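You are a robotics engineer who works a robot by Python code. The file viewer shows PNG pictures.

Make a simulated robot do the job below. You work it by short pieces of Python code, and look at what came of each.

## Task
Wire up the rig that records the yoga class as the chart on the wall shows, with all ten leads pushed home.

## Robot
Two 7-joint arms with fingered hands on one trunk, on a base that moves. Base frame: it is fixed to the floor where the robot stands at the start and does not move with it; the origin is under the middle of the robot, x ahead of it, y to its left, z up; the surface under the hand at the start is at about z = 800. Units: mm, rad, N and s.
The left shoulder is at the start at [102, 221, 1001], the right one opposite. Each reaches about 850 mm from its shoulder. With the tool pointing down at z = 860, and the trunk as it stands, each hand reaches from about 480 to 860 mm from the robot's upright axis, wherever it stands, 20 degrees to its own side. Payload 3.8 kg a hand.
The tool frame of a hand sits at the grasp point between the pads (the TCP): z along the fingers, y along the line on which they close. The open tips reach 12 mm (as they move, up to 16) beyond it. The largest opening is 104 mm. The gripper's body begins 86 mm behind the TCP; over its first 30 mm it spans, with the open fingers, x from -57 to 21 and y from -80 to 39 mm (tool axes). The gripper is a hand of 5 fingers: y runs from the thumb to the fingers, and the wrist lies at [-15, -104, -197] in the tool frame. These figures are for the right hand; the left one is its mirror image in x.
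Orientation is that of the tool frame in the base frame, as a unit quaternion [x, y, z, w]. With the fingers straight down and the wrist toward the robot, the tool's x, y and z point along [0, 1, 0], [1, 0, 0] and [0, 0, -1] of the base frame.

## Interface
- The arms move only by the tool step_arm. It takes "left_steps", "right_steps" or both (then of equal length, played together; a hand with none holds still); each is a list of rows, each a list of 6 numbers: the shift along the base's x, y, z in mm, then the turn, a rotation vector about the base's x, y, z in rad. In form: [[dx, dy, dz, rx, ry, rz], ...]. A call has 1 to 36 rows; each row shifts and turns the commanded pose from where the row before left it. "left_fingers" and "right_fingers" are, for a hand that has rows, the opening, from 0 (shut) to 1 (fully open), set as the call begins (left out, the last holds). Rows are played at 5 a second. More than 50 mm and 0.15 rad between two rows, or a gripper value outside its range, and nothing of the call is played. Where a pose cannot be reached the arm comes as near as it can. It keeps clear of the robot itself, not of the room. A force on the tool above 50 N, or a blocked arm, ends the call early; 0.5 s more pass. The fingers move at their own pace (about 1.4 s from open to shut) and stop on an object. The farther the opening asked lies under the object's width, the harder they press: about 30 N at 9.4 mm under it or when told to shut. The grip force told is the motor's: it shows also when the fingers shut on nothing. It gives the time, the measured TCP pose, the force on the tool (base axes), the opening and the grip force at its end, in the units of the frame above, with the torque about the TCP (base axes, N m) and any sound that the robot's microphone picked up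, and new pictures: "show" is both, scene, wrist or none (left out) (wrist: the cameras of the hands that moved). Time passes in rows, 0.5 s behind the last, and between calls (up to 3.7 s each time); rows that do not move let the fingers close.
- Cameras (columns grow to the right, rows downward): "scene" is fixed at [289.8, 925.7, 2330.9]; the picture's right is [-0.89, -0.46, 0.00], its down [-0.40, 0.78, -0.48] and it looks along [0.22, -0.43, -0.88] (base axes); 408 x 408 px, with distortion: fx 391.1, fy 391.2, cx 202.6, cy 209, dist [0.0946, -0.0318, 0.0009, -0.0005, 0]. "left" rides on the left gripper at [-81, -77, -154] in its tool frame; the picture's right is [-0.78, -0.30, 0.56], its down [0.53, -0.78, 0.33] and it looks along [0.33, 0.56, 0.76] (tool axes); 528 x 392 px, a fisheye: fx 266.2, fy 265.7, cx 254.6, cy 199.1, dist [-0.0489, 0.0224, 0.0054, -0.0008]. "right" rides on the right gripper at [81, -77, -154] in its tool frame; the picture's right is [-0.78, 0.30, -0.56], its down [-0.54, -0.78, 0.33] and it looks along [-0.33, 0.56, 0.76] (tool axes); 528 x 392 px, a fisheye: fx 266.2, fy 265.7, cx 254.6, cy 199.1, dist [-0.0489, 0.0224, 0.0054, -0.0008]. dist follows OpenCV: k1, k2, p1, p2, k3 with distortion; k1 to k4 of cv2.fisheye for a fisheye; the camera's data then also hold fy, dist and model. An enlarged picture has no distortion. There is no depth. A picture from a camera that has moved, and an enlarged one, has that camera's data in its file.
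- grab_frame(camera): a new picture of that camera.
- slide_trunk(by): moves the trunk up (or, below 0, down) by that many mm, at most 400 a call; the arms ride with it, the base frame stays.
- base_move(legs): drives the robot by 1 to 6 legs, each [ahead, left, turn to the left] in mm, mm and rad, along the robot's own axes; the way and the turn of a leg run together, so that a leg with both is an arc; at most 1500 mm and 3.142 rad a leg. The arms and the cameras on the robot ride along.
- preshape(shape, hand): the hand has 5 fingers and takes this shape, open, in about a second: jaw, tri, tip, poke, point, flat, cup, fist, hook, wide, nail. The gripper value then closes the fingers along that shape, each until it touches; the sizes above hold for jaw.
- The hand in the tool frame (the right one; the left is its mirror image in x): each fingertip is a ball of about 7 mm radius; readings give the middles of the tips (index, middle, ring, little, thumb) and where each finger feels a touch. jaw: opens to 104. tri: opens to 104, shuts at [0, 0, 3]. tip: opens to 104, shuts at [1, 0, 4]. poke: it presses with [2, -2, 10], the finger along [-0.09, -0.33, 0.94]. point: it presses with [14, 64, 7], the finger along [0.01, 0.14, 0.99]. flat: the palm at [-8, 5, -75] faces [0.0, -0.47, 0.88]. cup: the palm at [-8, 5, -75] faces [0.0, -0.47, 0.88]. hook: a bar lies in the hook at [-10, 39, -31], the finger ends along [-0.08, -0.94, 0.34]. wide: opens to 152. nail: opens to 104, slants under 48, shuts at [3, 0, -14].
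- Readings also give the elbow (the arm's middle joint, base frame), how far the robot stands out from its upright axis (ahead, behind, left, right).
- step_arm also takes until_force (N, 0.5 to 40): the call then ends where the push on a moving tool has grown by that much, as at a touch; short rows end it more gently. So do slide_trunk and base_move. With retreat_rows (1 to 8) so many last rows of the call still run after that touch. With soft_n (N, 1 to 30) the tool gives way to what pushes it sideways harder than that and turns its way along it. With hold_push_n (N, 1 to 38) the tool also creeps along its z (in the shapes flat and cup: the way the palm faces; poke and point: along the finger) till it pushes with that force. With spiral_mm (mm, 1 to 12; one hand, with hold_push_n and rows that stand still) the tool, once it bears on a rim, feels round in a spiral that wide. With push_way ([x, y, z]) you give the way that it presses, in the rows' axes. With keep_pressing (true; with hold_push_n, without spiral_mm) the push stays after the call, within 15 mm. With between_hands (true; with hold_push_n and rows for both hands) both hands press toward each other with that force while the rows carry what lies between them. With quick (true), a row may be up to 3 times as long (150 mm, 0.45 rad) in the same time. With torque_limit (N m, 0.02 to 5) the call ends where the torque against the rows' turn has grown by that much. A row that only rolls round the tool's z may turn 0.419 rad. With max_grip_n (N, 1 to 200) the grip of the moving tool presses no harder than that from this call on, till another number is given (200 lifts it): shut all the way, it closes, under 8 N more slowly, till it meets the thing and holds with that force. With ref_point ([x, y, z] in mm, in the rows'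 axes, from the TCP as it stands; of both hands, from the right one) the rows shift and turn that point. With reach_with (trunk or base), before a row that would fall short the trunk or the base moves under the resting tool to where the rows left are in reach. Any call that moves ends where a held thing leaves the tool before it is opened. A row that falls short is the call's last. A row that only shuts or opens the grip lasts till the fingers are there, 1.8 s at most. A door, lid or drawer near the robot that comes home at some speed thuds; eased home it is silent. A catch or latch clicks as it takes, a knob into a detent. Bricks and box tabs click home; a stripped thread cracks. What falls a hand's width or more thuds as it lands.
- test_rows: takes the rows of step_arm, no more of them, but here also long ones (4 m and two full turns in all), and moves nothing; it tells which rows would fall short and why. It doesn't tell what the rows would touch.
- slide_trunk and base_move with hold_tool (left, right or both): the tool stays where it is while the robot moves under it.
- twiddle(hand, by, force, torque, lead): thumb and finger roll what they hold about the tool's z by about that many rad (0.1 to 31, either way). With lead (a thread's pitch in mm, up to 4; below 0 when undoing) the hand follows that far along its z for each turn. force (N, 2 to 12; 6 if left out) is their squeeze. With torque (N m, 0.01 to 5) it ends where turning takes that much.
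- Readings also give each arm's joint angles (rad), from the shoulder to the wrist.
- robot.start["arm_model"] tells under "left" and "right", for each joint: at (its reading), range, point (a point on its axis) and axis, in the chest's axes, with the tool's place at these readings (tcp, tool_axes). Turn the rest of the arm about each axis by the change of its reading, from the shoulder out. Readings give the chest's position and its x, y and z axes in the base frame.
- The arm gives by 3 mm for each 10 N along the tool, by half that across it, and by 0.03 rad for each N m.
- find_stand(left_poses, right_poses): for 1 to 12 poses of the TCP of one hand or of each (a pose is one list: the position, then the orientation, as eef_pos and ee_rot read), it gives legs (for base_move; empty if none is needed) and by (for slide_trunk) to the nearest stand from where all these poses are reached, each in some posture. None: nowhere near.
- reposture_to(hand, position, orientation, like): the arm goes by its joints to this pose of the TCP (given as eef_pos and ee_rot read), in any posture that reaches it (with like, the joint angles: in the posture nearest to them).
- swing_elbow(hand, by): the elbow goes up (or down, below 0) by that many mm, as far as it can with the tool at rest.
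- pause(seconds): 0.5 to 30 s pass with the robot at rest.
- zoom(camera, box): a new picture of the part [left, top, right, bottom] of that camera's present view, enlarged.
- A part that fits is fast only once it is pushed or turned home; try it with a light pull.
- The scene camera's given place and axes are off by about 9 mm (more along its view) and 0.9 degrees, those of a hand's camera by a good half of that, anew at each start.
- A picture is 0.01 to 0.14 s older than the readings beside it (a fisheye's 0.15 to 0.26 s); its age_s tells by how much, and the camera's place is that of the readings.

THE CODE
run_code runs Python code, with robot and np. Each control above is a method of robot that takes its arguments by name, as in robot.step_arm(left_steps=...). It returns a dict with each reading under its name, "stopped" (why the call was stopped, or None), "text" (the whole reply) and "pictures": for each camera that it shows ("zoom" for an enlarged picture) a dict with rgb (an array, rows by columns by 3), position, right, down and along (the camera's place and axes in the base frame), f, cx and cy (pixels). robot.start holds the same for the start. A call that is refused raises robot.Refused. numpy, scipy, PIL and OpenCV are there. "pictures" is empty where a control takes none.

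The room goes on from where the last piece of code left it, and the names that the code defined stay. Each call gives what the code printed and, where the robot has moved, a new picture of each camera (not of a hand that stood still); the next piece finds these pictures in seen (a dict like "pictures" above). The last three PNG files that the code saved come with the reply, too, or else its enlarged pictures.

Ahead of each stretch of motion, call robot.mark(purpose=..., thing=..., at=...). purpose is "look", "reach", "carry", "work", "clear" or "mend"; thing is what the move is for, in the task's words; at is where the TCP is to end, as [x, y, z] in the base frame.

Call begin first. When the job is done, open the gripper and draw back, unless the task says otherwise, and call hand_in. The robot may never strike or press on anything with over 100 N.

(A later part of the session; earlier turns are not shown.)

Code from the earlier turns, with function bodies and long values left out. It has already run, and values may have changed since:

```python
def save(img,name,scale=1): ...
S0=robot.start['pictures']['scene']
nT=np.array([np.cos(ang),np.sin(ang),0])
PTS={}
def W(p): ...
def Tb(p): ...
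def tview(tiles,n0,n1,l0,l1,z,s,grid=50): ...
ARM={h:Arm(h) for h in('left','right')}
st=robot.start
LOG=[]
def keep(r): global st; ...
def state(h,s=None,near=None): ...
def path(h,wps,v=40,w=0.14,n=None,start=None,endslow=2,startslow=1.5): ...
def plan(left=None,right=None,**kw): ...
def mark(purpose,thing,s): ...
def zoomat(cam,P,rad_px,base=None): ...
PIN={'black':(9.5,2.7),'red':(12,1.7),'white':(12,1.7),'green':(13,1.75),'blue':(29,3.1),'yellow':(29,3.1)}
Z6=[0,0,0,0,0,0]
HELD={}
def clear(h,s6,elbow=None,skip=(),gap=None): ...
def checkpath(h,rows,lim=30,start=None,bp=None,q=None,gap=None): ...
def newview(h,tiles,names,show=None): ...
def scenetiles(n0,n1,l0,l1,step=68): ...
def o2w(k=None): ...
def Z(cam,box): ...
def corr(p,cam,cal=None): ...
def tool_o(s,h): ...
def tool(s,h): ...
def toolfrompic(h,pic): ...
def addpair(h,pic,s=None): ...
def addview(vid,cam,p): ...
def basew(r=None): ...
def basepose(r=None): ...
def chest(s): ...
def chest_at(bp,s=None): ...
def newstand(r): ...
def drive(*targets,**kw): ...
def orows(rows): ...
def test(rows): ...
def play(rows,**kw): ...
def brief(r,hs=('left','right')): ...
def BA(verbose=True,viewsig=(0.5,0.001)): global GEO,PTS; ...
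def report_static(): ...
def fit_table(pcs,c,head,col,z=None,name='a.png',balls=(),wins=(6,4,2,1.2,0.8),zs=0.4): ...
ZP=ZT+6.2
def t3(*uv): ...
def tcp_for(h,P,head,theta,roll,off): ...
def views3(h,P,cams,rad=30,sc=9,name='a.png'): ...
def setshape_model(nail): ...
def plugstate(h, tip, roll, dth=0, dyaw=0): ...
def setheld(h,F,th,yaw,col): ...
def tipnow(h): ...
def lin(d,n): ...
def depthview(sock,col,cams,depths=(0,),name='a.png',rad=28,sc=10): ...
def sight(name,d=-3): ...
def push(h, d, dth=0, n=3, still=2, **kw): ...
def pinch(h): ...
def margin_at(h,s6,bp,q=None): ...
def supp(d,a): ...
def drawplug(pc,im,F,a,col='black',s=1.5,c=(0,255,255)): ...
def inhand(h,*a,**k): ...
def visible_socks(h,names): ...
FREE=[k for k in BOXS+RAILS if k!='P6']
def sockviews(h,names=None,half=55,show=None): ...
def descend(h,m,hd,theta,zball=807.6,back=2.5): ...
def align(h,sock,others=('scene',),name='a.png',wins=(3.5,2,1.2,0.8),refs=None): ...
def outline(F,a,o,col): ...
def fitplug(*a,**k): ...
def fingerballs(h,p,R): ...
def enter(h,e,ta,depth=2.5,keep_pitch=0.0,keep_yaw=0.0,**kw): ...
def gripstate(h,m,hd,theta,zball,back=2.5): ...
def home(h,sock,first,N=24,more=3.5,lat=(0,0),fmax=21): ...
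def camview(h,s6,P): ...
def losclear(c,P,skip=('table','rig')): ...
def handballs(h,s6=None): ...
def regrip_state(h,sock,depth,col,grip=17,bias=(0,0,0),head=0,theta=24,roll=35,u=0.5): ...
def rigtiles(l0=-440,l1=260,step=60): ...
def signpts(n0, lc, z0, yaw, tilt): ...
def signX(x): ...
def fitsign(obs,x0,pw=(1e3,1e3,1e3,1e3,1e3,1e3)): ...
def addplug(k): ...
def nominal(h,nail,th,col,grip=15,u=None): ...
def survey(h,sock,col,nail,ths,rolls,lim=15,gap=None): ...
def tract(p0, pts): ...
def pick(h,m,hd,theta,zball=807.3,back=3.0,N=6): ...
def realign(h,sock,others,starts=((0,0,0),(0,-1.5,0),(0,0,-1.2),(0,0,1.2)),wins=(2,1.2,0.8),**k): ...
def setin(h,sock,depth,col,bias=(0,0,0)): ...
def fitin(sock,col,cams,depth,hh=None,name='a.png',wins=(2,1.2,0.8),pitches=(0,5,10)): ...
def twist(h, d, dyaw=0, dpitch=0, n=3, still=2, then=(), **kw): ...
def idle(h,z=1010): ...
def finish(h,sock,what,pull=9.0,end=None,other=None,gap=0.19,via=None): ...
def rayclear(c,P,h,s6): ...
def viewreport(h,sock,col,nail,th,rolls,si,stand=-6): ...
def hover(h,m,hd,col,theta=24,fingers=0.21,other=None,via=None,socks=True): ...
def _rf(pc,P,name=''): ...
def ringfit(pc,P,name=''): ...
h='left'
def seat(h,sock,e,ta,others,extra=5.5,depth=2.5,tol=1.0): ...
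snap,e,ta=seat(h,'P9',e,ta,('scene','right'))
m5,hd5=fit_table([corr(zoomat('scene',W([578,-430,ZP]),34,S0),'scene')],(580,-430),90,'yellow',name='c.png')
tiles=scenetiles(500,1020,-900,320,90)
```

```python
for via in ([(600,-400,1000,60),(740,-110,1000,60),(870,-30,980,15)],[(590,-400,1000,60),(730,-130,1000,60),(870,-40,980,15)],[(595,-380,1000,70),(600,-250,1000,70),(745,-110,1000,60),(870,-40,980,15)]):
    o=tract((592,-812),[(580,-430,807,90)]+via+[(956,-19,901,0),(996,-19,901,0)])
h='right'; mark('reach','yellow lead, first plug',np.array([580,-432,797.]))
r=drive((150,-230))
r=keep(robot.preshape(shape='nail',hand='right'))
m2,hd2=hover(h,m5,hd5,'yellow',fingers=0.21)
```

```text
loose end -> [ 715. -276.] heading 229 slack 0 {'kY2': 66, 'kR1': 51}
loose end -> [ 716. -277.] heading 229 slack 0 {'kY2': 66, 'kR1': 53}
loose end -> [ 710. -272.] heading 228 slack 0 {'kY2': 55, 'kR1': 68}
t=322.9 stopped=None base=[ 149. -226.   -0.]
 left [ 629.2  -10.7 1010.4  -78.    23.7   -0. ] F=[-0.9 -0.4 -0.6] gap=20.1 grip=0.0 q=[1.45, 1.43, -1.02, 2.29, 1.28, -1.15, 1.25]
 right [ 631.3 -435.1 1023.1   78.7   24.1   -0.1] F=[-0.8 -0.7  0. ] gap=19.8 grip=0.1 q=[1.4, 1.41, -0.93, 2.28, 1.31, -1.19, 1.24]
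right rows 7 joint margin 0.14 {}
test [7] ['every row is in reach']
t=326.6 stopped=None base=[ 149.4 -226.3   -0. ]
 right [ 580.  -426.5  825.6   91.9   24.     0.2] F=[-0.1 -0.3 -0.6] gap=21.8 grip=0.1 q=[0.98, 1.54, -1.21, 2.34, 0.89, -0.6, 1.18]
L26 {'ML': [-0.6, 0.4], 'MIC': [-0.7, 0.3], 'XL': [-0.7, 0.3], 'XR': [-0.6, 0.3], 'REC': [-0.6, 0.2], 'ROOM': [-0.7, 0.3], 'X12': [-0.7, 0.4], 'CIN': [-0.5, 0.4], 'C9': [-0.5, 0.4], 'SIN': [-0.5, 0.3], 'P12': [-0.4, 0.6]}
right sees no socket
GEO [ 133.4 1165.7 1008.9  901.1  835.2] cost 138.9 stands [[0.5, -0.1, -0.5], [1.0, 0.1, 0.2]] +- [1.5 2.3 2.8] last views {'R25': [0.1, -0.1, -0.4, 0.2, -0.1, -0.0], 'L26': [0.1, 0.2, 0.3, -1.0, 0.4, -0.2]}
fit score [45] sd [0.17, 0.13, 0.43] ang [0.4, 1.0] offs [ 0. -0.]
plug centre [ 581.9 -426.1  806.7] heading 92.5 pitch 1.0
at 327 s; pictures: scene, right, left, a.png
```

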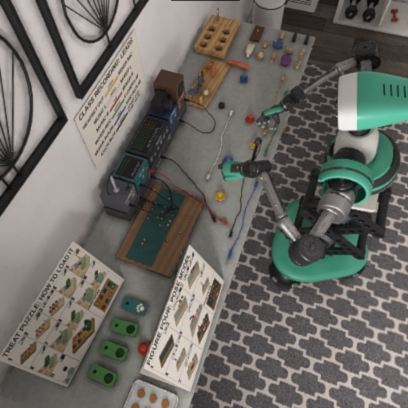

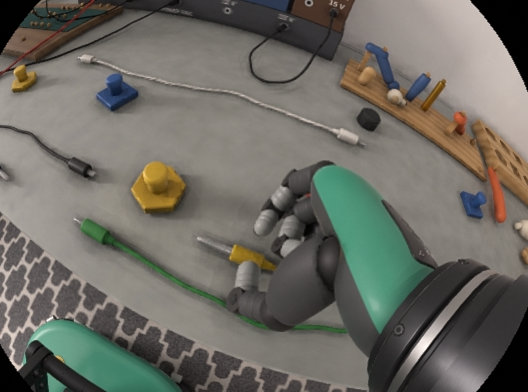

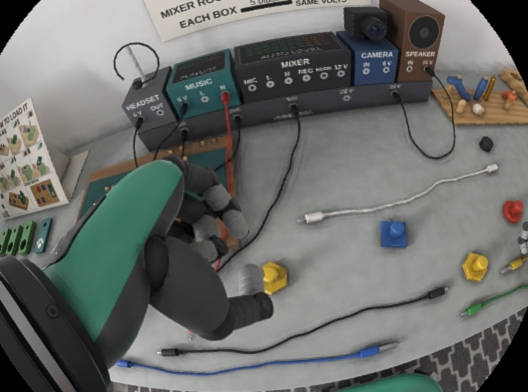

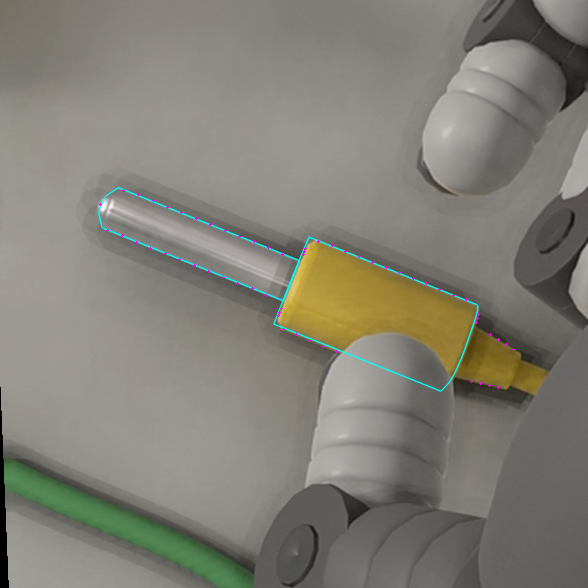

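```python
def drivecheck(targets,lim=40):
    bp=basepose(); worst={}
    pts=[bp[:2]]+[np.array(t[:2],float) for t in targets]
    for hh in ('left','right'):
        setshape_model(st[hh+'_shape']=='nail'); s=state(hh); el=Tb(st[hh+'_elbow']) if False else None
        cp,cR=chest(st); q=np.array(st[hh+'_joint angles']); p,R=tool(st,hh); _,_,_,P=ARM[hh].ik(cR.T@(p-cp),cR.T@R,q,3,0.02); el=Tb(cp+cR@P[3])
        for a,b in zip(pts[:-1],pts[1:]):
            for t in np.linspace(0,1,12):
                d=np.r_[a+(b-a)*t-bp[:2],0]
                for k,v in clear(hh,s+np.r_[d,0,0,0],el+d).items():
                    if v[0]<worst.get((hh,k),(1e9,))[0]: worst[(hh,k)]=v
    print('drive clearances',{k:v for k,v in worst.items() if v[0]<lim}); return min(v[0] for v in worst.values())
ok=pick(h,m2,hd2,24,N=9,back=3.0); print(ok)
if ok:
    inhand(h,'yellow',(),name='b.png')
    s=state(h); S=Tb(PTS['MIC']); sT=plugstate(h,S+[-11,0,0],35); mark('carry','yellow lead to MIXER MIC',sT)
    wr=[s+[0,0,25,0,0,0],[588,-410,900,85,24,0],[600,-380,990,68,24,3]]
    rows=plan(right=wr,v=35); checkpath(h,rows['right_steps'],lim=25)
    if test(rows):
        r=play(rows)
        if r['right_finger_gap']>3.5 and drivecheck([(150,-100),(290,45)])>25:
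            r=drive((150,-100),(290,45))
            inhand(h,'yellow',(),name='c.png')
            tiles=scenetiles(500,900,-650,0,90); save(tview(tiles,500,900,-650,0,806,1.5),'a.png')
```

```text
t=328.1 stopped=None base=[ 149.7 -225.2   -0. ]
 right [ 582.3 -424.   793.9   92.3   24.    -0. ] F=[-0.5 -0.5  3.9] gap=21.8 grip=0.0 q=[0.93, 1.49, -1.24, 2.27, 0.78, -0.55, 1.21]
 right_touch: [[-1.1, 18.3, -8.1], None, None, None, [-1.7, -20.9, -8.3]]
pinch [ 582.2 -427.   808.3] want [ 581.9 -426.1  806.7]
t=328.8 stopped=None base=[ 149.7 -225.2   -0. ]
 right [ 582.4 -425.9  793.8   92.5   24.1   -0.2] F=[0.  1.4 3.8] gap=21.7 grip=0.0 q=[0.93, 1.49, -1.24, 2.27, 0.78, -0.54, 1.21]
 right_touch: [[-3.2, 22.1, -7.7], None, None, None, [-0.8, -21.1, -6.5]]
t=329.9 stopped=None base=[ 149.7 -225.2   -0. ]
 right [ 582.  -427.9  792.1   92.3   24.    -0. ] F=[-0.5  0.5  3.9] gap=9.4 grip=9.7 q=[0.93, 1.49, -1.24, 2.27, 0.78, -0.54, 1.21]
 right_touch: [[1.9, 7.3, -12.3], None, None, None, [2.0, -8.7, -15.2]]
tips [4.3, 9.5, -13.8] [3.2, -14.0, -15.4] pinch [ 579.8 -430.5  807. ]
True
fit score [49, 49, 49, 49] sd [0.22, 0.13, 0.5] ang [0.8, 1.9] offs [-0.  0.]
t 329.9 front in tool [16.7 -3.2 -9.2] theta 21.6 yaw -2.4 grip from front 14.0 axis off pinch [-0.1 -0.3  0.2] tip [ 576.6 -386.5  810.2] axis [-0.084, 0.996, 0.043]
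right rows 8 joint margin 0.04 {'table': (10.4, 'ttip', 1)}
test [8] ['every row is in reach']
t=332.2 stopped=None base=[ 149.7 -225.2   -0. ]
 right [ 601.1 -378.5  990.5   68.1   24.     2.6] F=[-0.   0.4  0.6] gap=7.3 grip=4.1 q=[1.37, 1.24, -0.97, 2.45, 1.07, -1.43, 1.68]
 right_touch: [[2.8, 4.8, -13.1], None, None, None, [2.8, -8.0, -13.3]]
drive clearances {}
t=335.5 stopped=None base=[291.7  53.6   0. ]
 left [ 771.1  268.  1014.3  -78.    23.7   -0. ] F=[-0.3  0.4  0.5] gap=20.1 grip=0.1 q=[1.46, 1.43, -1.02, 2.29, 1.29, -1.16, 1.25]
 right [ 742.2 -103.1  991.6   68.1   24.     2.6] F=[ 0.4 -0.2 -0.6] gap=7.9 grip=3.7 q=[1.37, 1.24, -0.97, 2.45, 1.07, -1.43, 1.68]
 right_touch: [[3.0, 5.3, -13.7], None, None, None, [3.5, -7.0, -14.5]]
fit score [46, 45, 45, 45] sd [0.3, 0.16, 0.83] ang [0.6, 1.6] offs [-0.  0.]
t 335.5 front in tool [14.4 -1.1 -4.8] theta 35.5 yaw 2.2 grip from front 14.3 axis off pinch [-0.7 -0.2  1. ] tip [754.3 -67.8 995.3] axis [0.393, 0.897, -0.202]
at 336 s; pictures: scene, right, left, b.png, c.png, a.png
```

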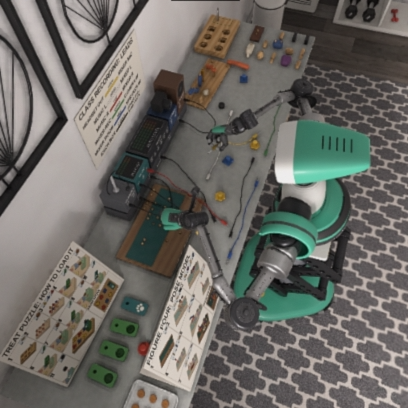

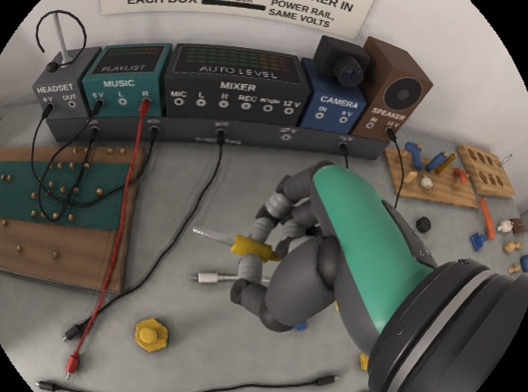

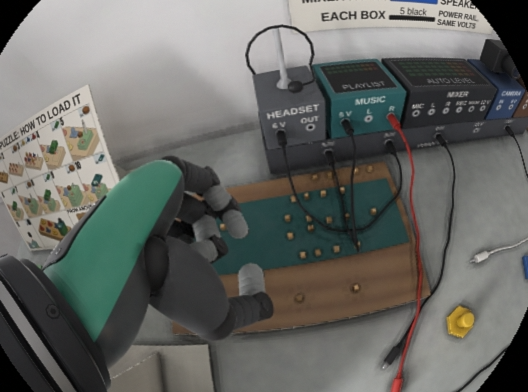

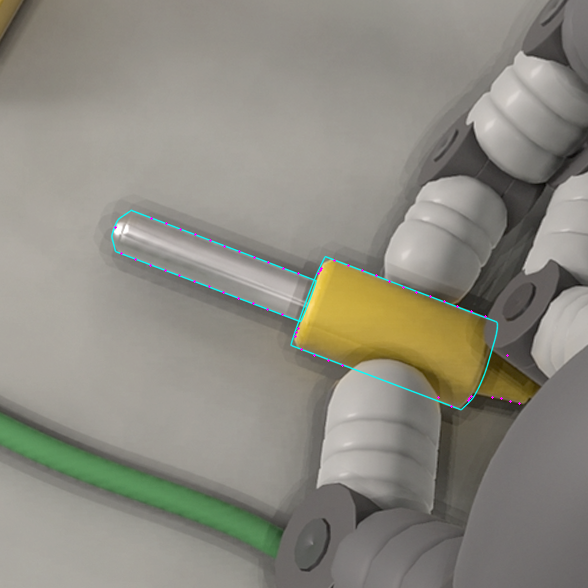

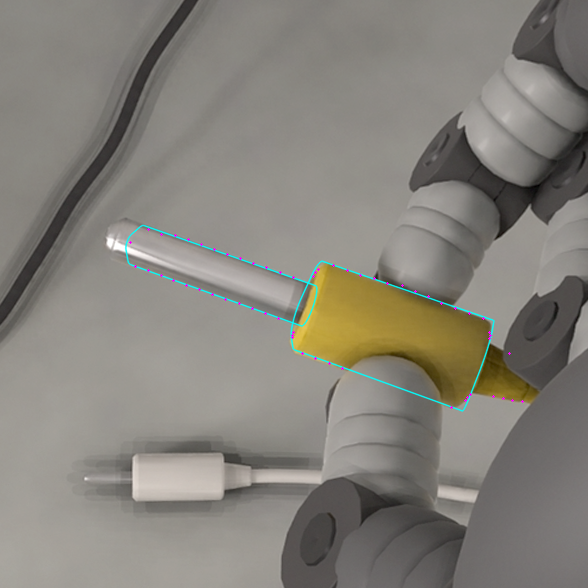

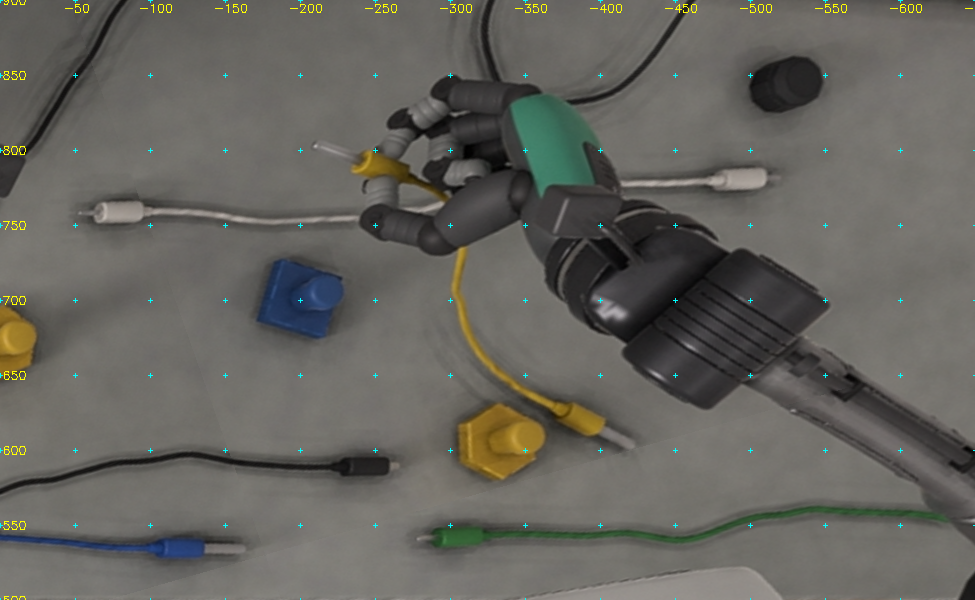

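```python
setheld(h,[16.0,-2.5,-8.5],21,0,'yellow')
sockviews('left',FREE); sockviews('right',FREE); BA(False); inhand(h,'yellow',('scene',),name='b.png')
S=Tb(PTS['MIC']); sT=plugstate(h,S+[-11,0,0],35); print(sT)
wr=[[850,-100,985,38,22,15],[915,-45,935,10,sT[4],30],sT+[-14,0,6,0,0,0],sT]
o=tract((622,-387),[(742,-103,1005,68),(850,-100,1000,38),(915,-45,950,10),(956,-19,901,0),(996,-19,901,0)])
rows=plan(right=wr); setshape_model(True); checkpath(h,rows['right_steps'],lim=25); go=test(rows)
viewreport('right','MIC','yellow',True,21,(25,35),state('left'))
```

```text
L27 {'ML': [-3.0, -1.5], 'MIC': [-3.6, -1.3], 'XL': [-3.8, -1.3], 'XR': [-4.1, -1.3], 'REC': [-4.4, -1.3], 'ROOM': [-4.7, -1.3], 'X12': [-5.1, -1.3], 'CIN': [-5.4, -1.4], 'C9': [-5.5, -0.9], 'P12': [-5.3, -1.8]}
R28 {'ML': [0.1, 0.9], 'MIC': [0.0, 0.9], 'XL': [0.0, 1.0], 'XR': [0.1, 1.0], 'REC': [0.1, 1.0], 'ROOM': [0.2, 1.1], 'X12': [0.3, 1.1], 'CIN': [0.4, 1.1], 'C9': [0.6, 1.2], 'SIN': [1.0, 1.4], 'P12': [0.5, 1.4]}
GEO [ 133.3 1165.6 1008.9  901.2  835.2] cost 143.7 stands [[0.9, 0.3, -0.2], [1.5, 1.7, -0.9]] +- [1.2 1.6 2.2] last views {'L27': [-0.3, -0.3, 0.6, 0.1, -1.8, -0.6], 'R28': [0.2, 0.6, 0.1, -1.3, 1.1, 0.3]}
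fit score [76, 76, 76, 76] sd [0.18, 0.11, 0.49] ang [0.2, 0.4] offs [-0.   0.   2.   0.2]
t 335.5 front in tool [16.5 -2.9 -8.2] theta 19.9 yaw -4.2 grip from front 14.3 axis off pinch [-0.4 -0.4  1.1] tip [ 752.5  -63.1 1011.7] axis [0.307, 0.949, 0.074]
[956.  -13.1 889.1  -5.1  17.   35. ]
loose end -> [ 709. -271.] heading 227 slack 0 {'kY2': 46}
right rows 13 joint margin 0.11 {'pMR': (24.6, 'tIP', 13)}
test [13] ['every row is in reach']
idle cam [ 700.  241. 1188.] D 489 uv [417. 113.] own-hand gap 80 angle 42 los 32 | scene angle 32
 roll 25 own angle 0 ahead -26 scene tip/base [22.1, 9.5] idle tip/base [0.8, -8.1] {}
 roll 35 own angle -10 ahead -26 scene tip/base [22.4, 9.6] idle tip/base [4.8, -4.7] {}
at 336 s; pictures: scene, b.png
```

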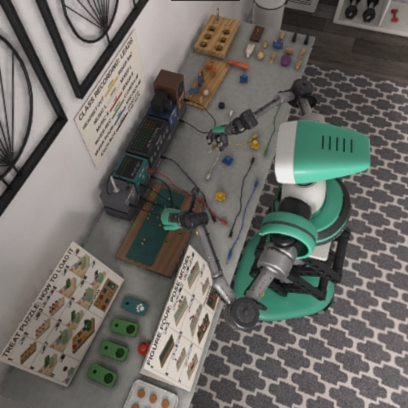

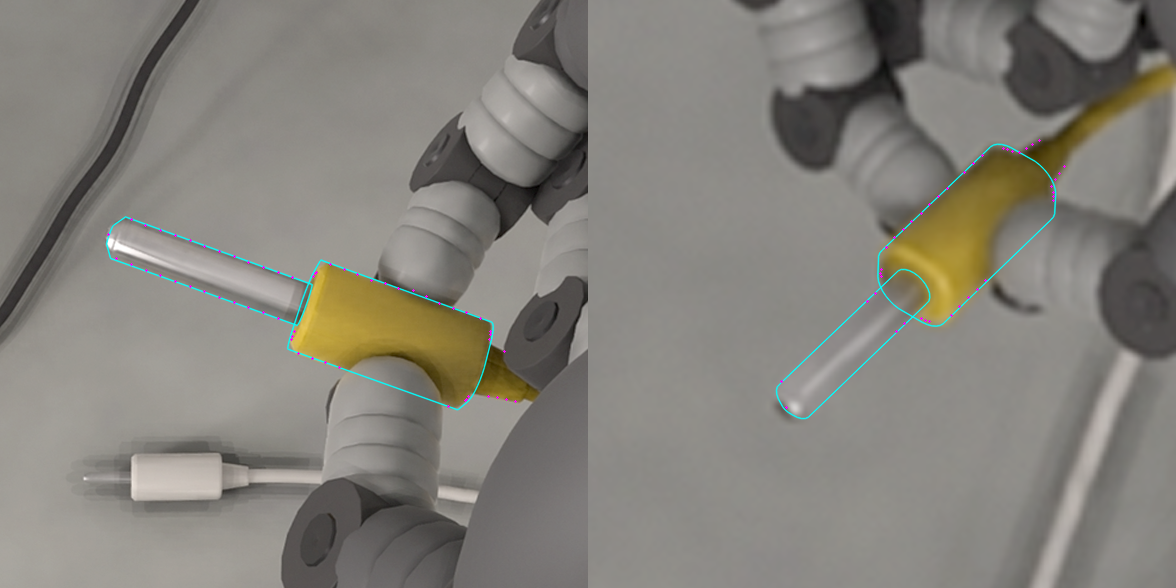

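```python
print({k:v for k,v in clear(h,plugstate(h,S+[29+3,0,0],35)).items() if v[0]<15})
r=play({'right_steps':rows['right_steps']+[Z6]*2})
if r['right_finger_gap']>3.5: e,ta=align(h,'MIC',('scene','left'))
```

```text
{'rig': (1.9, 'tIP')}
t=339.5 stopped=None base=[292.3  54.8  -0.1]
 right [954.  -13.5 892.3  -5.2  17.2  34.8] F=[ 0.1  0.4 -0.1] gap=6.9 grip=4.5 q=[1.43, 0.31, -1.08, 1.21, 0.92, -1.69, 2.57]
 right_touch: [[3.2, 4.9, -13.4], None, None, None, [3.0, -8.4, -14.8]]
fit score [77, 76, 76, 75] sd [0.11, 0.1, 0.21] ang [0.1, 0.3] offs [-0.  -0.   0.1 -0.1 -0.1  0.2]
rings [('right', 0.73, [-0.5, 2.4, 0.4]), ('scene', 0.92, [-1.6, -0.3, -0.5]), ('left', 0.86, [-0.9, -1.2, 0.2])]
tip - socket [-13.9  -1.4   2.7] yaw -0.4 pitch 1.0 | theta in hand 19.0 grip from front 14.7 off pinch [-0.8  0.4  2.4] | by readings [-13.3  -0.1   2.2]
at 340 s; pictures: scene, right, a.png
```

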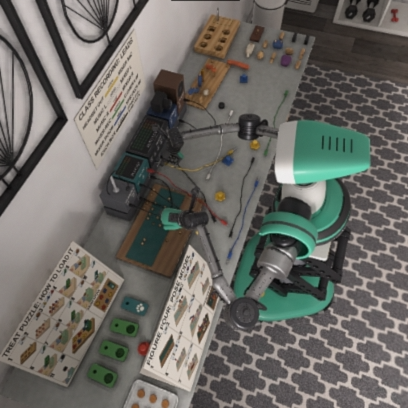

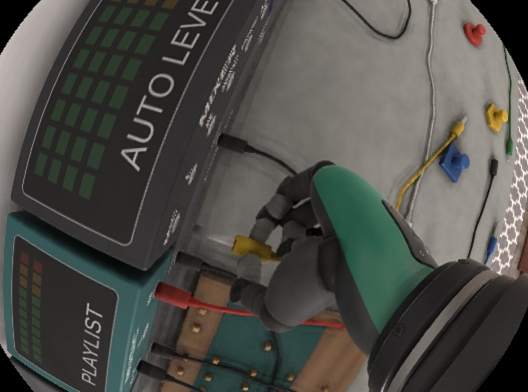

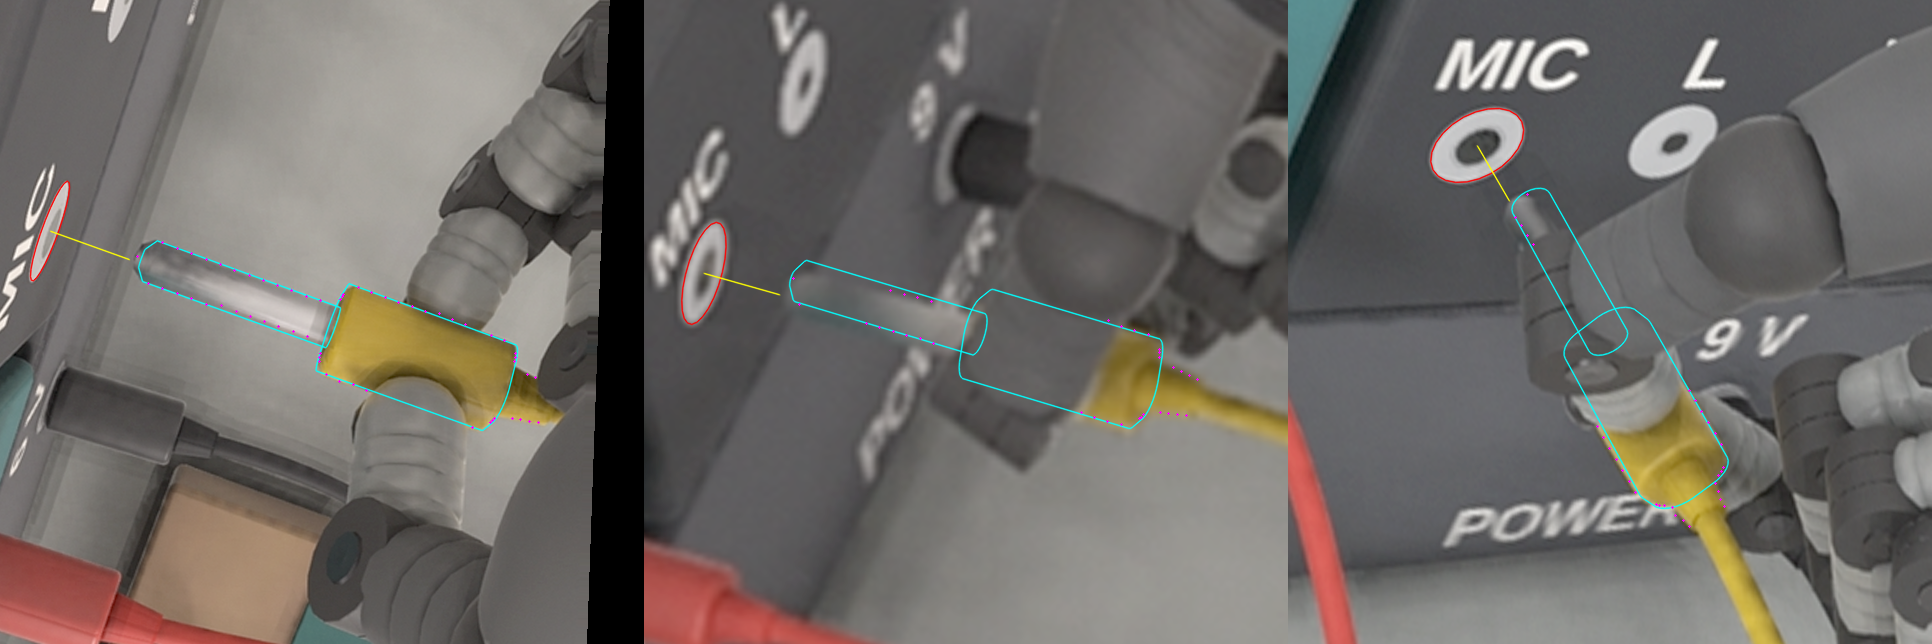

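```python
PIN['yellow']=PIN['blue']=(29.5,3.1)
e,ta=realign(h,'MIC',('scene','left'),starts=[(p_,0,u_) for p_ in(-4,-3,-2,-1,0) for u_ in(-0.7,0,0.7)],wins=(1.2,0.8))
```

```text
fit score [78, 78, 78, 78] sd [0.11, 0.1, 0.21] ang [0.1, 0.3] offs [-0.  -0.   0.1 -0.1 -0.2  0.1]
rings [('right', 0.73, [-0.5, 2.4, 0.4]), ('scene', 0.92, [-1.6, -0.3, -0.5]), ('left', 0.86, [-0.9, -1.2, 0.2])]
tip - socket [-13.3  -1.2   1.9] yaw -0.2 pitch 0.1 | theta in hand 19.9 grip from front 14.7 off pinch [-0.9  0.4  2.5] | by readings [-12.7   0.1   1.4]
at 340 s; pictures: a.png
```

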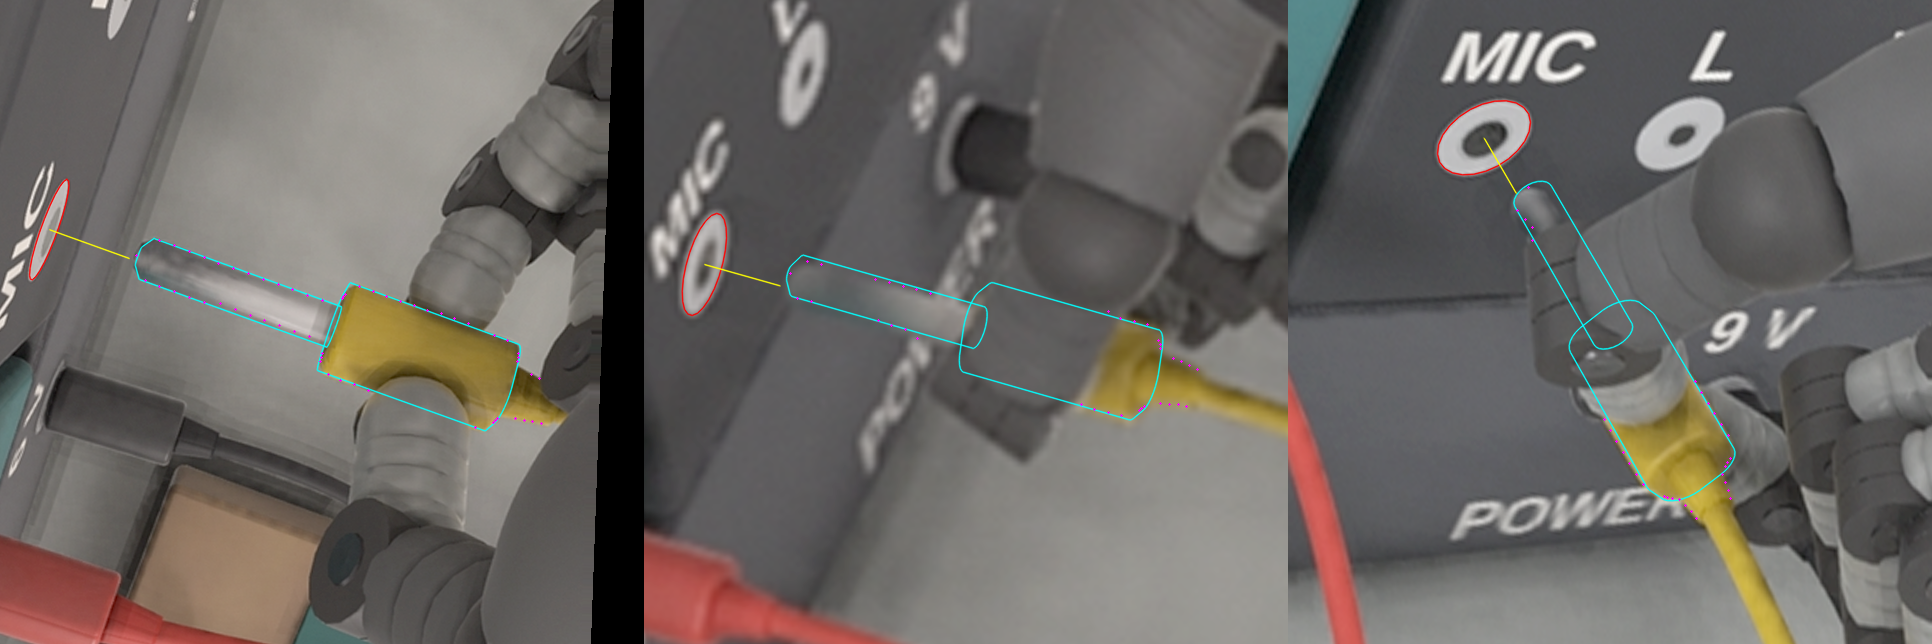

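```python
mark('work','yellow lead into MIXER MIC',plugstate(h,S+[29.5,0,0],35))
r=enter(h,e,ta,-3.0,keep_pitch=0.15,keep_yaw=-0.1)
LS=[(p_,0,u_) for p_ in(-1.5,0,1.5) for u_ in(-0.7,0,0.7)]
e,ta=realign(h,'MIC',('scene','left'),starts=LS,wins=(1.5,0.8))
```

```text
t=340.8 stopped=None base=[292.3  54.8  -0.1]
 right [963.4 -12.7 889.   -5.2  17.2  34.8] F=[ 0.3 -0.1 -0.8] gap=6.9 grip=4.1 q=[1.44, 0.28, -1.08, 1.13, 0.91, -1.66, 2.54]
 right_touch: [[2.6, 5.4, -13.7], None, None, None, [2.8, -7.3, -13.9]]
fit score [78, 77, 77, 76] sd [0.11, 0.1, 0.2] ang [0.1, 0.2] offs [ 0.  -0.  -0.1 -0.2 -0.2  0.2]
rings [('right', 0.74, [-0.3, 1.7, 0.3]), ('scene', 0.87, [-1.4, -0.5, -0.2]), ('left', 0.78, [-0.8, -1.2, 0.2])]
tip - socket [-2.4  0.5 -1.1] yaw 0.3 pitch -1.0 | theta in hand 21.1 grip from front 14.7 off pinch [-1.   0.4  2.5] | by readings [-3.5  1.4 -2.8]
at 341 s; pictures: scene, right, a.png
```

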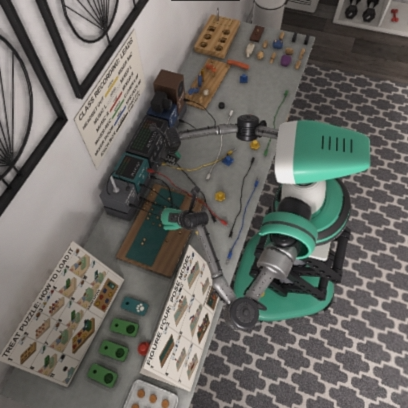

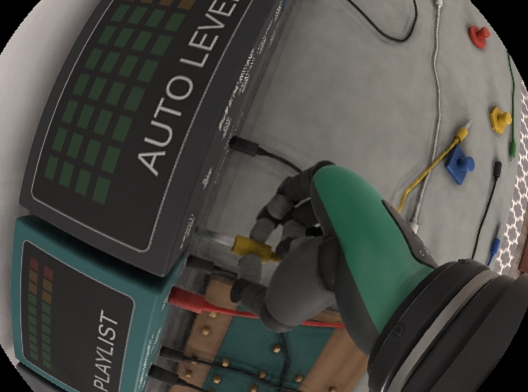

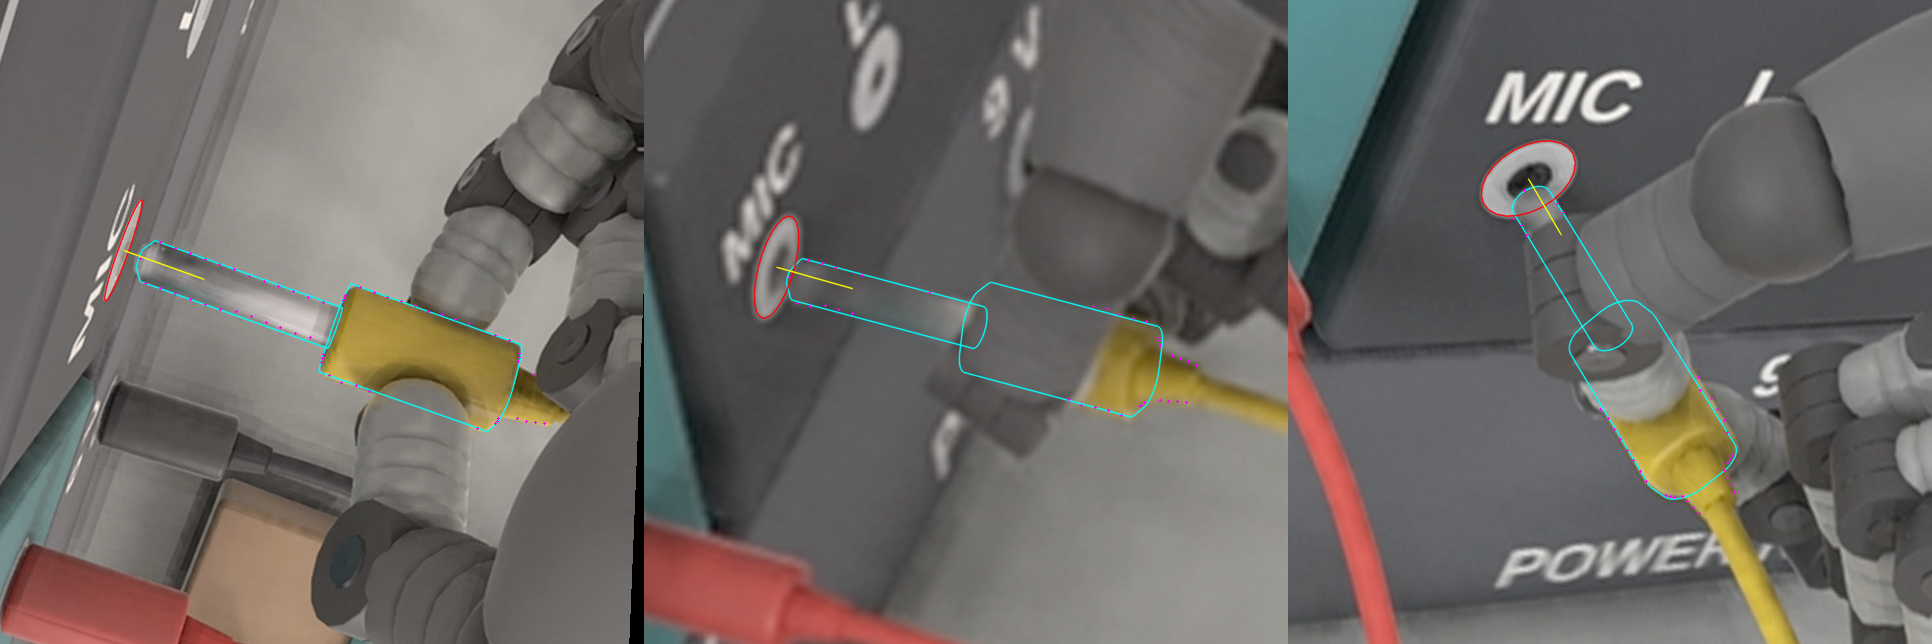

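```python
r=enter(h,e,ta,3.5,keep_pitch=-0.5,keep_yaw=0.2)
e,ta=realign(h,'MIC',('scene','left'),starts=LS+[(0,-1.5,0)],wins=(1.8,0.8))
```

```text
t=342.3 stopped=None base=[292.3  54.8  -0.1]
 right [970.6 -12.8 890.2  -4.7  17.6  35.3] F=[ 0.2 -0.1 -0.1] gap=6.9 grip=3.5 q=[1.45, 0.26, -1.08, 1.1, 0.9, -1.65, 2.52]
 right_touch: [[2.6, 4.8, -12.6], None, None, None, [3.4, -7.5, -13.8]]
fit score [76, 76, 76, 76] sd [0.3, 0.28, 0.39] ang [0.1, 0.2] offs [-0.5 -0.1  0.  -0.3 -0.2  0.2]
rings [('right', 0.61, [-0.3, 1.7, 0.3]), ('scene', 0.84, [-1.3, -0.4, -0.3]), ('left', 0.73, [-0.7, -1.1, 0.3])]
tip - socket [ 4.7 -0.2 -0.1] yaw 0.4 pitch 0.1 | theta in hand 20.6 grip from front 14.2 off pinch [-1.2  0.8  3.3] | by readings [ 3.3  1.5 -1.8]
at 342 s; pictures: scene, right, a.png
```

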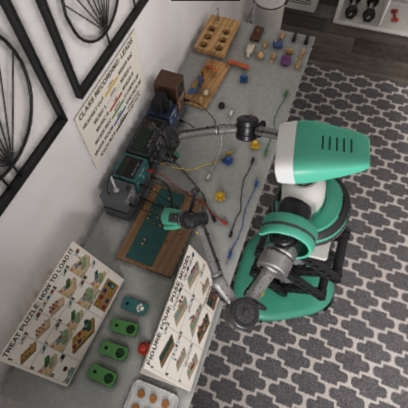

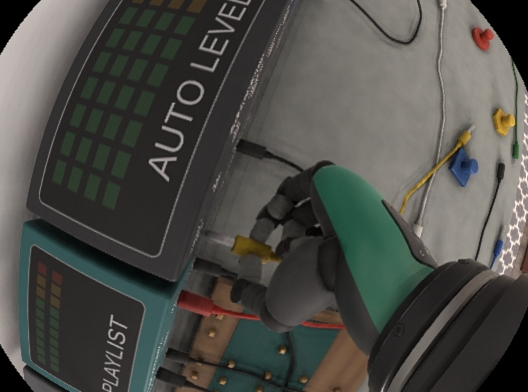

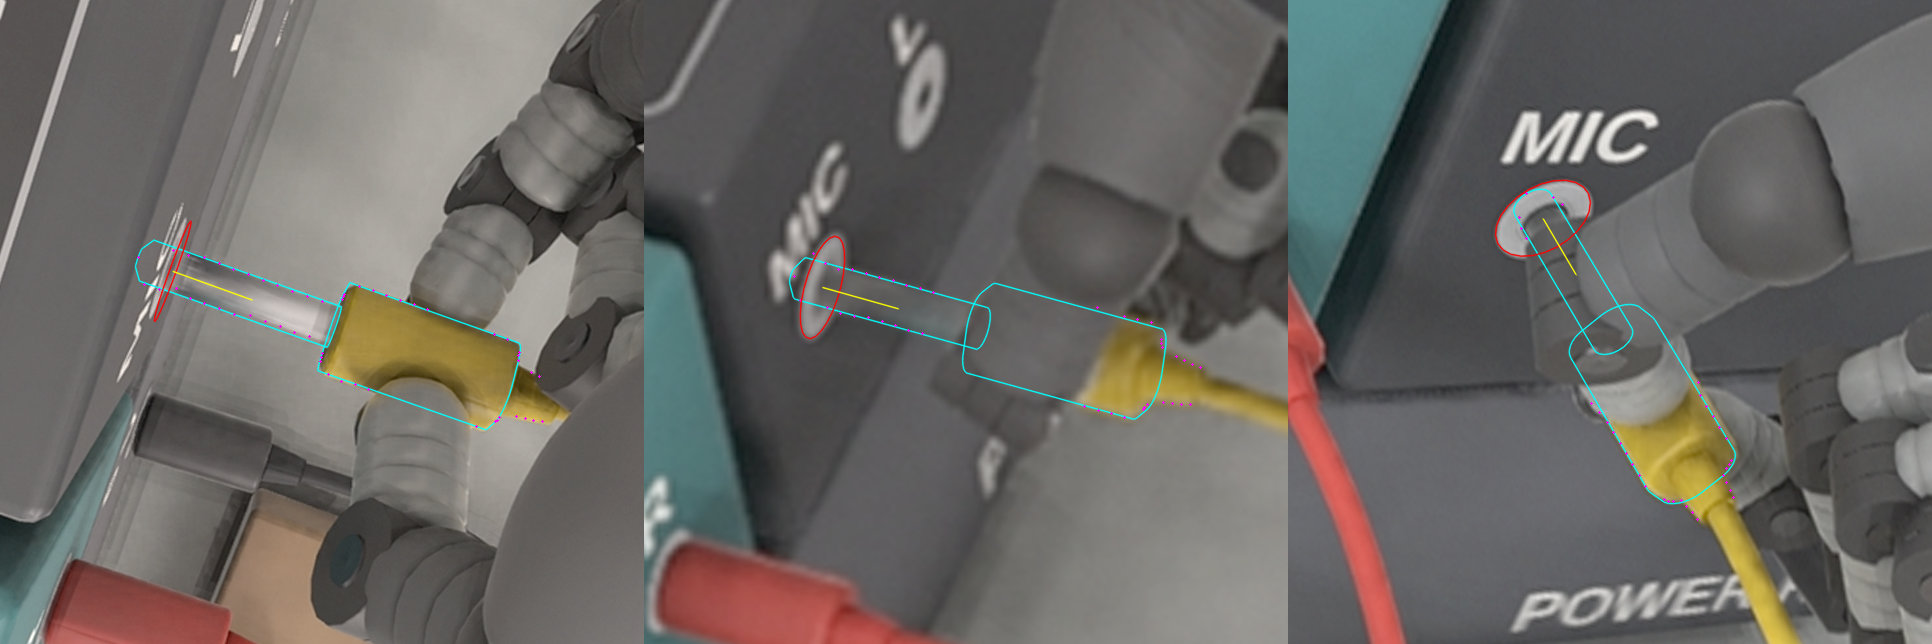

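```python
r=play({'right_steps':lin([18,0,0],6)},until_force=2.3)
e,ta=realign(h,'MIC',('scene','left'),starts=LS+[(0,-1.5,0)],wins=(1.8,0.8))
```

```text
t=343.6 stopped=stopped in row 4 (right hand): the force on the tool changed by as much as was asked; the commanded pose now lies on the row's line, as far along as the tool got base=[292.4  54.8  -0.1]
 right [978.4 -13.5 895.2  -4.9  17.6  35.3] F=[ 1.2 -0.9 -3. ] gap=6.5 grip=5.8 q=[1.47, 0.25, -1.07, 1.06, 0.9, -1.65, 2.5]
 right_touch: [[1.8, 5.1, -9.7], None, None, None, [2.2, -6.6, -12.7]]
 stopped in row 4 (right hand): the force on the tool changed by as much as was asked; the commanded pose now lies on the row's line, as far along as the tool got
fit score [62, 61, 61, 60] sd [0.31, 0.28, 0.39] ang [0.1, 0.3] offs [ 0.4 -0.2 -0.1  0.   0.   0. ]
rings [('right', 0.61, [-0.3, 1.7, 0.3]), ('scene', 0.83, [-1.5, -0.2, -0.5]), ('left', 0.61, [-0.7, -1.1, 0.3])]
tip - socket [10.5 -1.1  1.3] yaw -0.4 pitch -0.6 | theta in hand 20.7 grip from front 14.7 off pinch [-1.7 -0.1  4.4] | by readings [11.7  1.5  1.8]
at 344 s; pictures: scene, right, left, a.png
```

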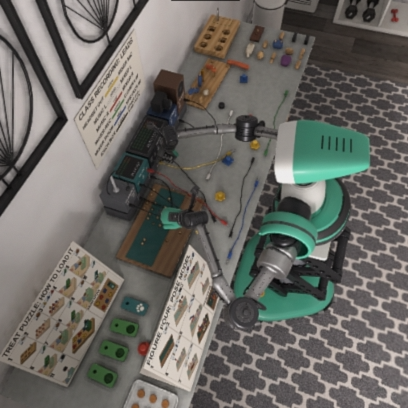

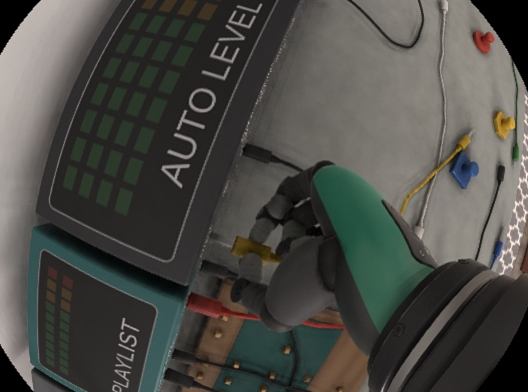

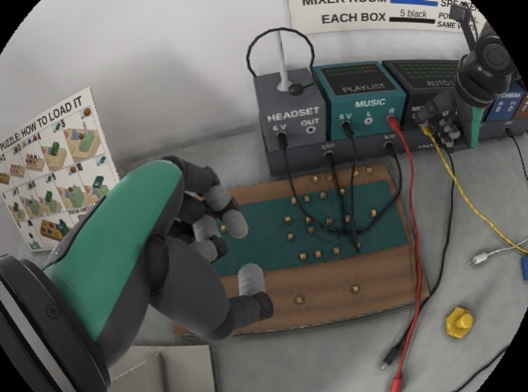

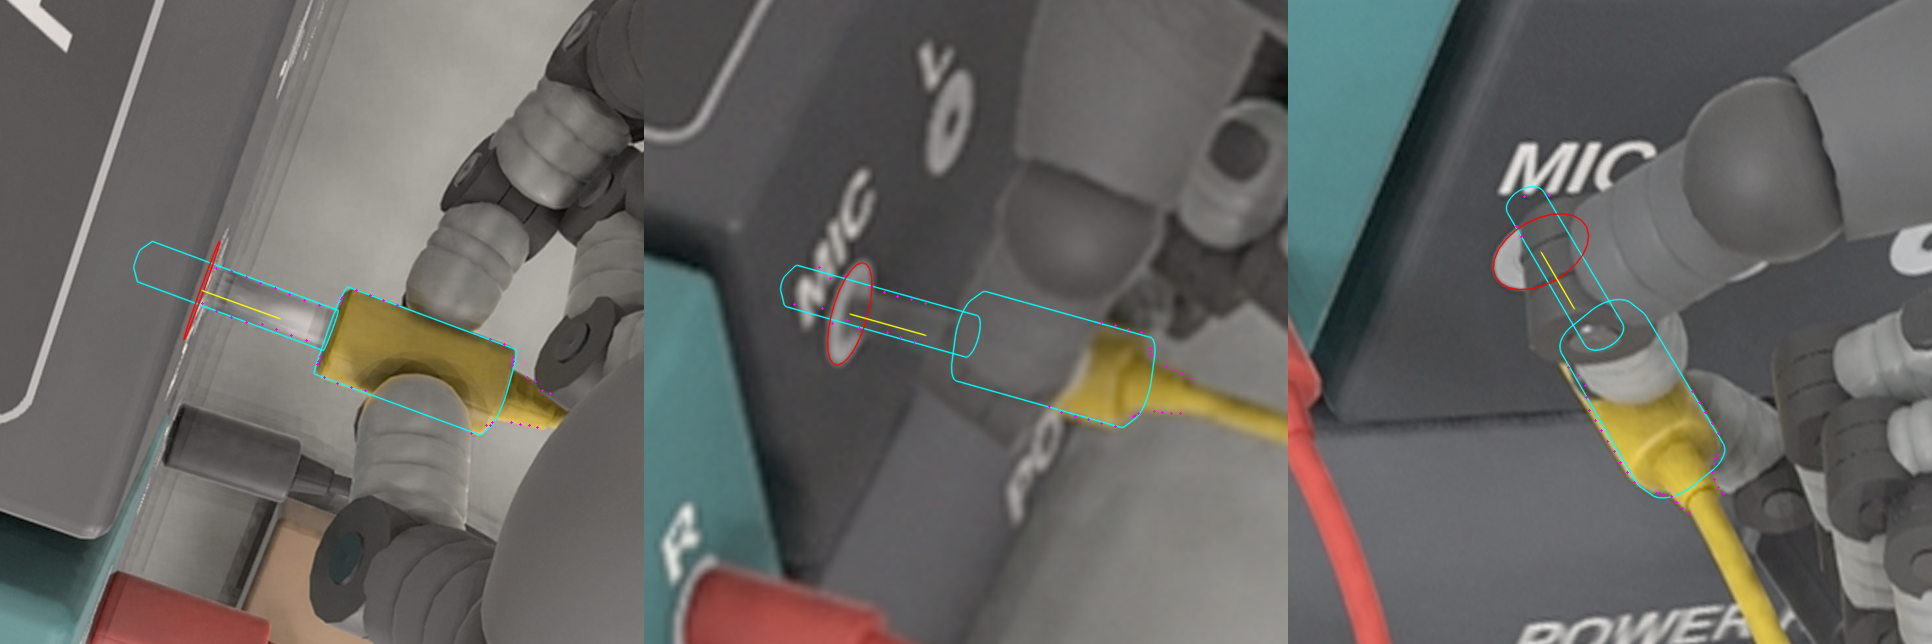

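```python
print([k for k in st if k not in('pictures','text')])
for L_ in LOG[-14:]:
    print(L_['time'],np.round(chest(L_)[0],1),round(L_['left_eef_pos'][2],1) if 'left_eef_pos' in L_ else '',round(L_['right_eef_pos'][2],1) if 'right_eef_pos' in L_ else '')
print(state('left'),state('right'))
r_=robot.grab_frame(camera='right'); print(r_['text'][:600])
```

```text
['stopped', 'time', 'left_eef_pos', 'left_ee_rot', 'left_force', 'left_torque', 'left_finger_gap', 'left_finger_force', 'left_shape', 'left_fingertips', 'left_joint angles', 'left_elbow', 'right_eef_pos', 'right_ee_rot', 'right_force', 'right_torque', 'right_finger_gap', 'right_finger_force', 'right_shape', 'right_fingertips', 'right_touch', 'right_joint angles', 'right_elbow', "right joints allow a turn about the tool's z of", 'trunk travel left (down, up)', 'robot x, y, heading', 'stands out', 'chest position', 'chest axes', 'stopped in row 4 (right hand)']
316.2 [ 348.6 -263.6 1124.4] 824.5 1022.7
320.9 [ 346.7 -264.6 1124.1] 1009.2 1022.3
322.9 [ 200.3 -196.4 1124.2] 1010.4 1023.1
323.8 [ 202.7 -197.  1124.4] 1014.3 1025.7
326.6 [ 202.7 -197.  1124.4] 1014.2 825.6
328.1 [ 202.3 -197.  1124.4] 1014.3 793.9
328.8 [ 202.4 -196.7 1124.4] 1014.3 793.8
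329.9 [ 202.6 -196.9 1124.4] 1014.2 792.1
332.2 [ 202.5 -197.  1124.9] 1014.3 990.5
335.5 [ 304.4   96.2 1124.3] 1014.3 991.6
339.5 [ 303.5   94.8 1123.1] 1018.6 892.3
340.8 [ 303.6   94.8 1123.1] 1018.5 889.0
342.3 [ 303.6   94.8 1123.1] 1018.5 890.2
343.6 [ 304.    94.7 1123.1] 1022.5 895.2
[ 772.2  268.2 1022.5  -78.    23.7   -0. ] [978.4 -13.5 895.2  -4.9  17.6  35.3]
taken
at 344 s; pictures: none, as the robot has not moved
```

```python
sg=regrip_state(h,'MIC',11.0,'yellow',17.5,(-0.4,1.9,0.3),-1.0,21,35,0.8); s=state(h); s0=s+[-0.4,0.5,1.1,0,0,0]; print(s,sg)
mark('mend','yellow plug: grip anew on its axis',sg)
rows=[Z6]+path(h,[sg],start=s0,n=3)+[Z6]*2
r=play({'right_steps':rows},right_fingers=0.18); print('pinch-S',pinch(h)-S)
d,ta=fitin('MIC','yellow',['right','left','scene'],11,h,pitches=(0,2))
```

```text
[978.4 -13.5 895.2  -4.9  17.6  35.3] [975.3 -10.3 889.7  -1.   21.   35. ]
t=345.8 stopped=None base=[292.3  54.8  -0.1]
 right [973.7 -10.  888.9  -1.   20.8  34.6] F=[-0.2 -0.3  0.1] gap=17.9 grip=0.0 q=[1.44, 0.28, -1.08, 1.13, 0.87, -1.62, 2.5]
pinch-S [-37.5   1.5  -0.7]
fit score [82, 82, 82, 82] sd [0.21, 0.18, 0.25] ang [0.1, 0.3] offs [ 0.   0.  -0.   0.1 -0.1  0. ]
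[('right', 0.61, [-0.3, 1.7, 0.3]), ('left', 0.61, [-0.7, -1.1, 0.3]), ('scene', 0.84, [-1.4, -0.5, -0.3])] depth 10.1 of 29.5 yaw -0.4 pitch 1.9
pinch is 17.8 from the front; axis - pinch [-0.   0.6  0.1] in tool [-0.1 -0.6  0.2]
at 346 s; pictures: scene, right, a.png
```

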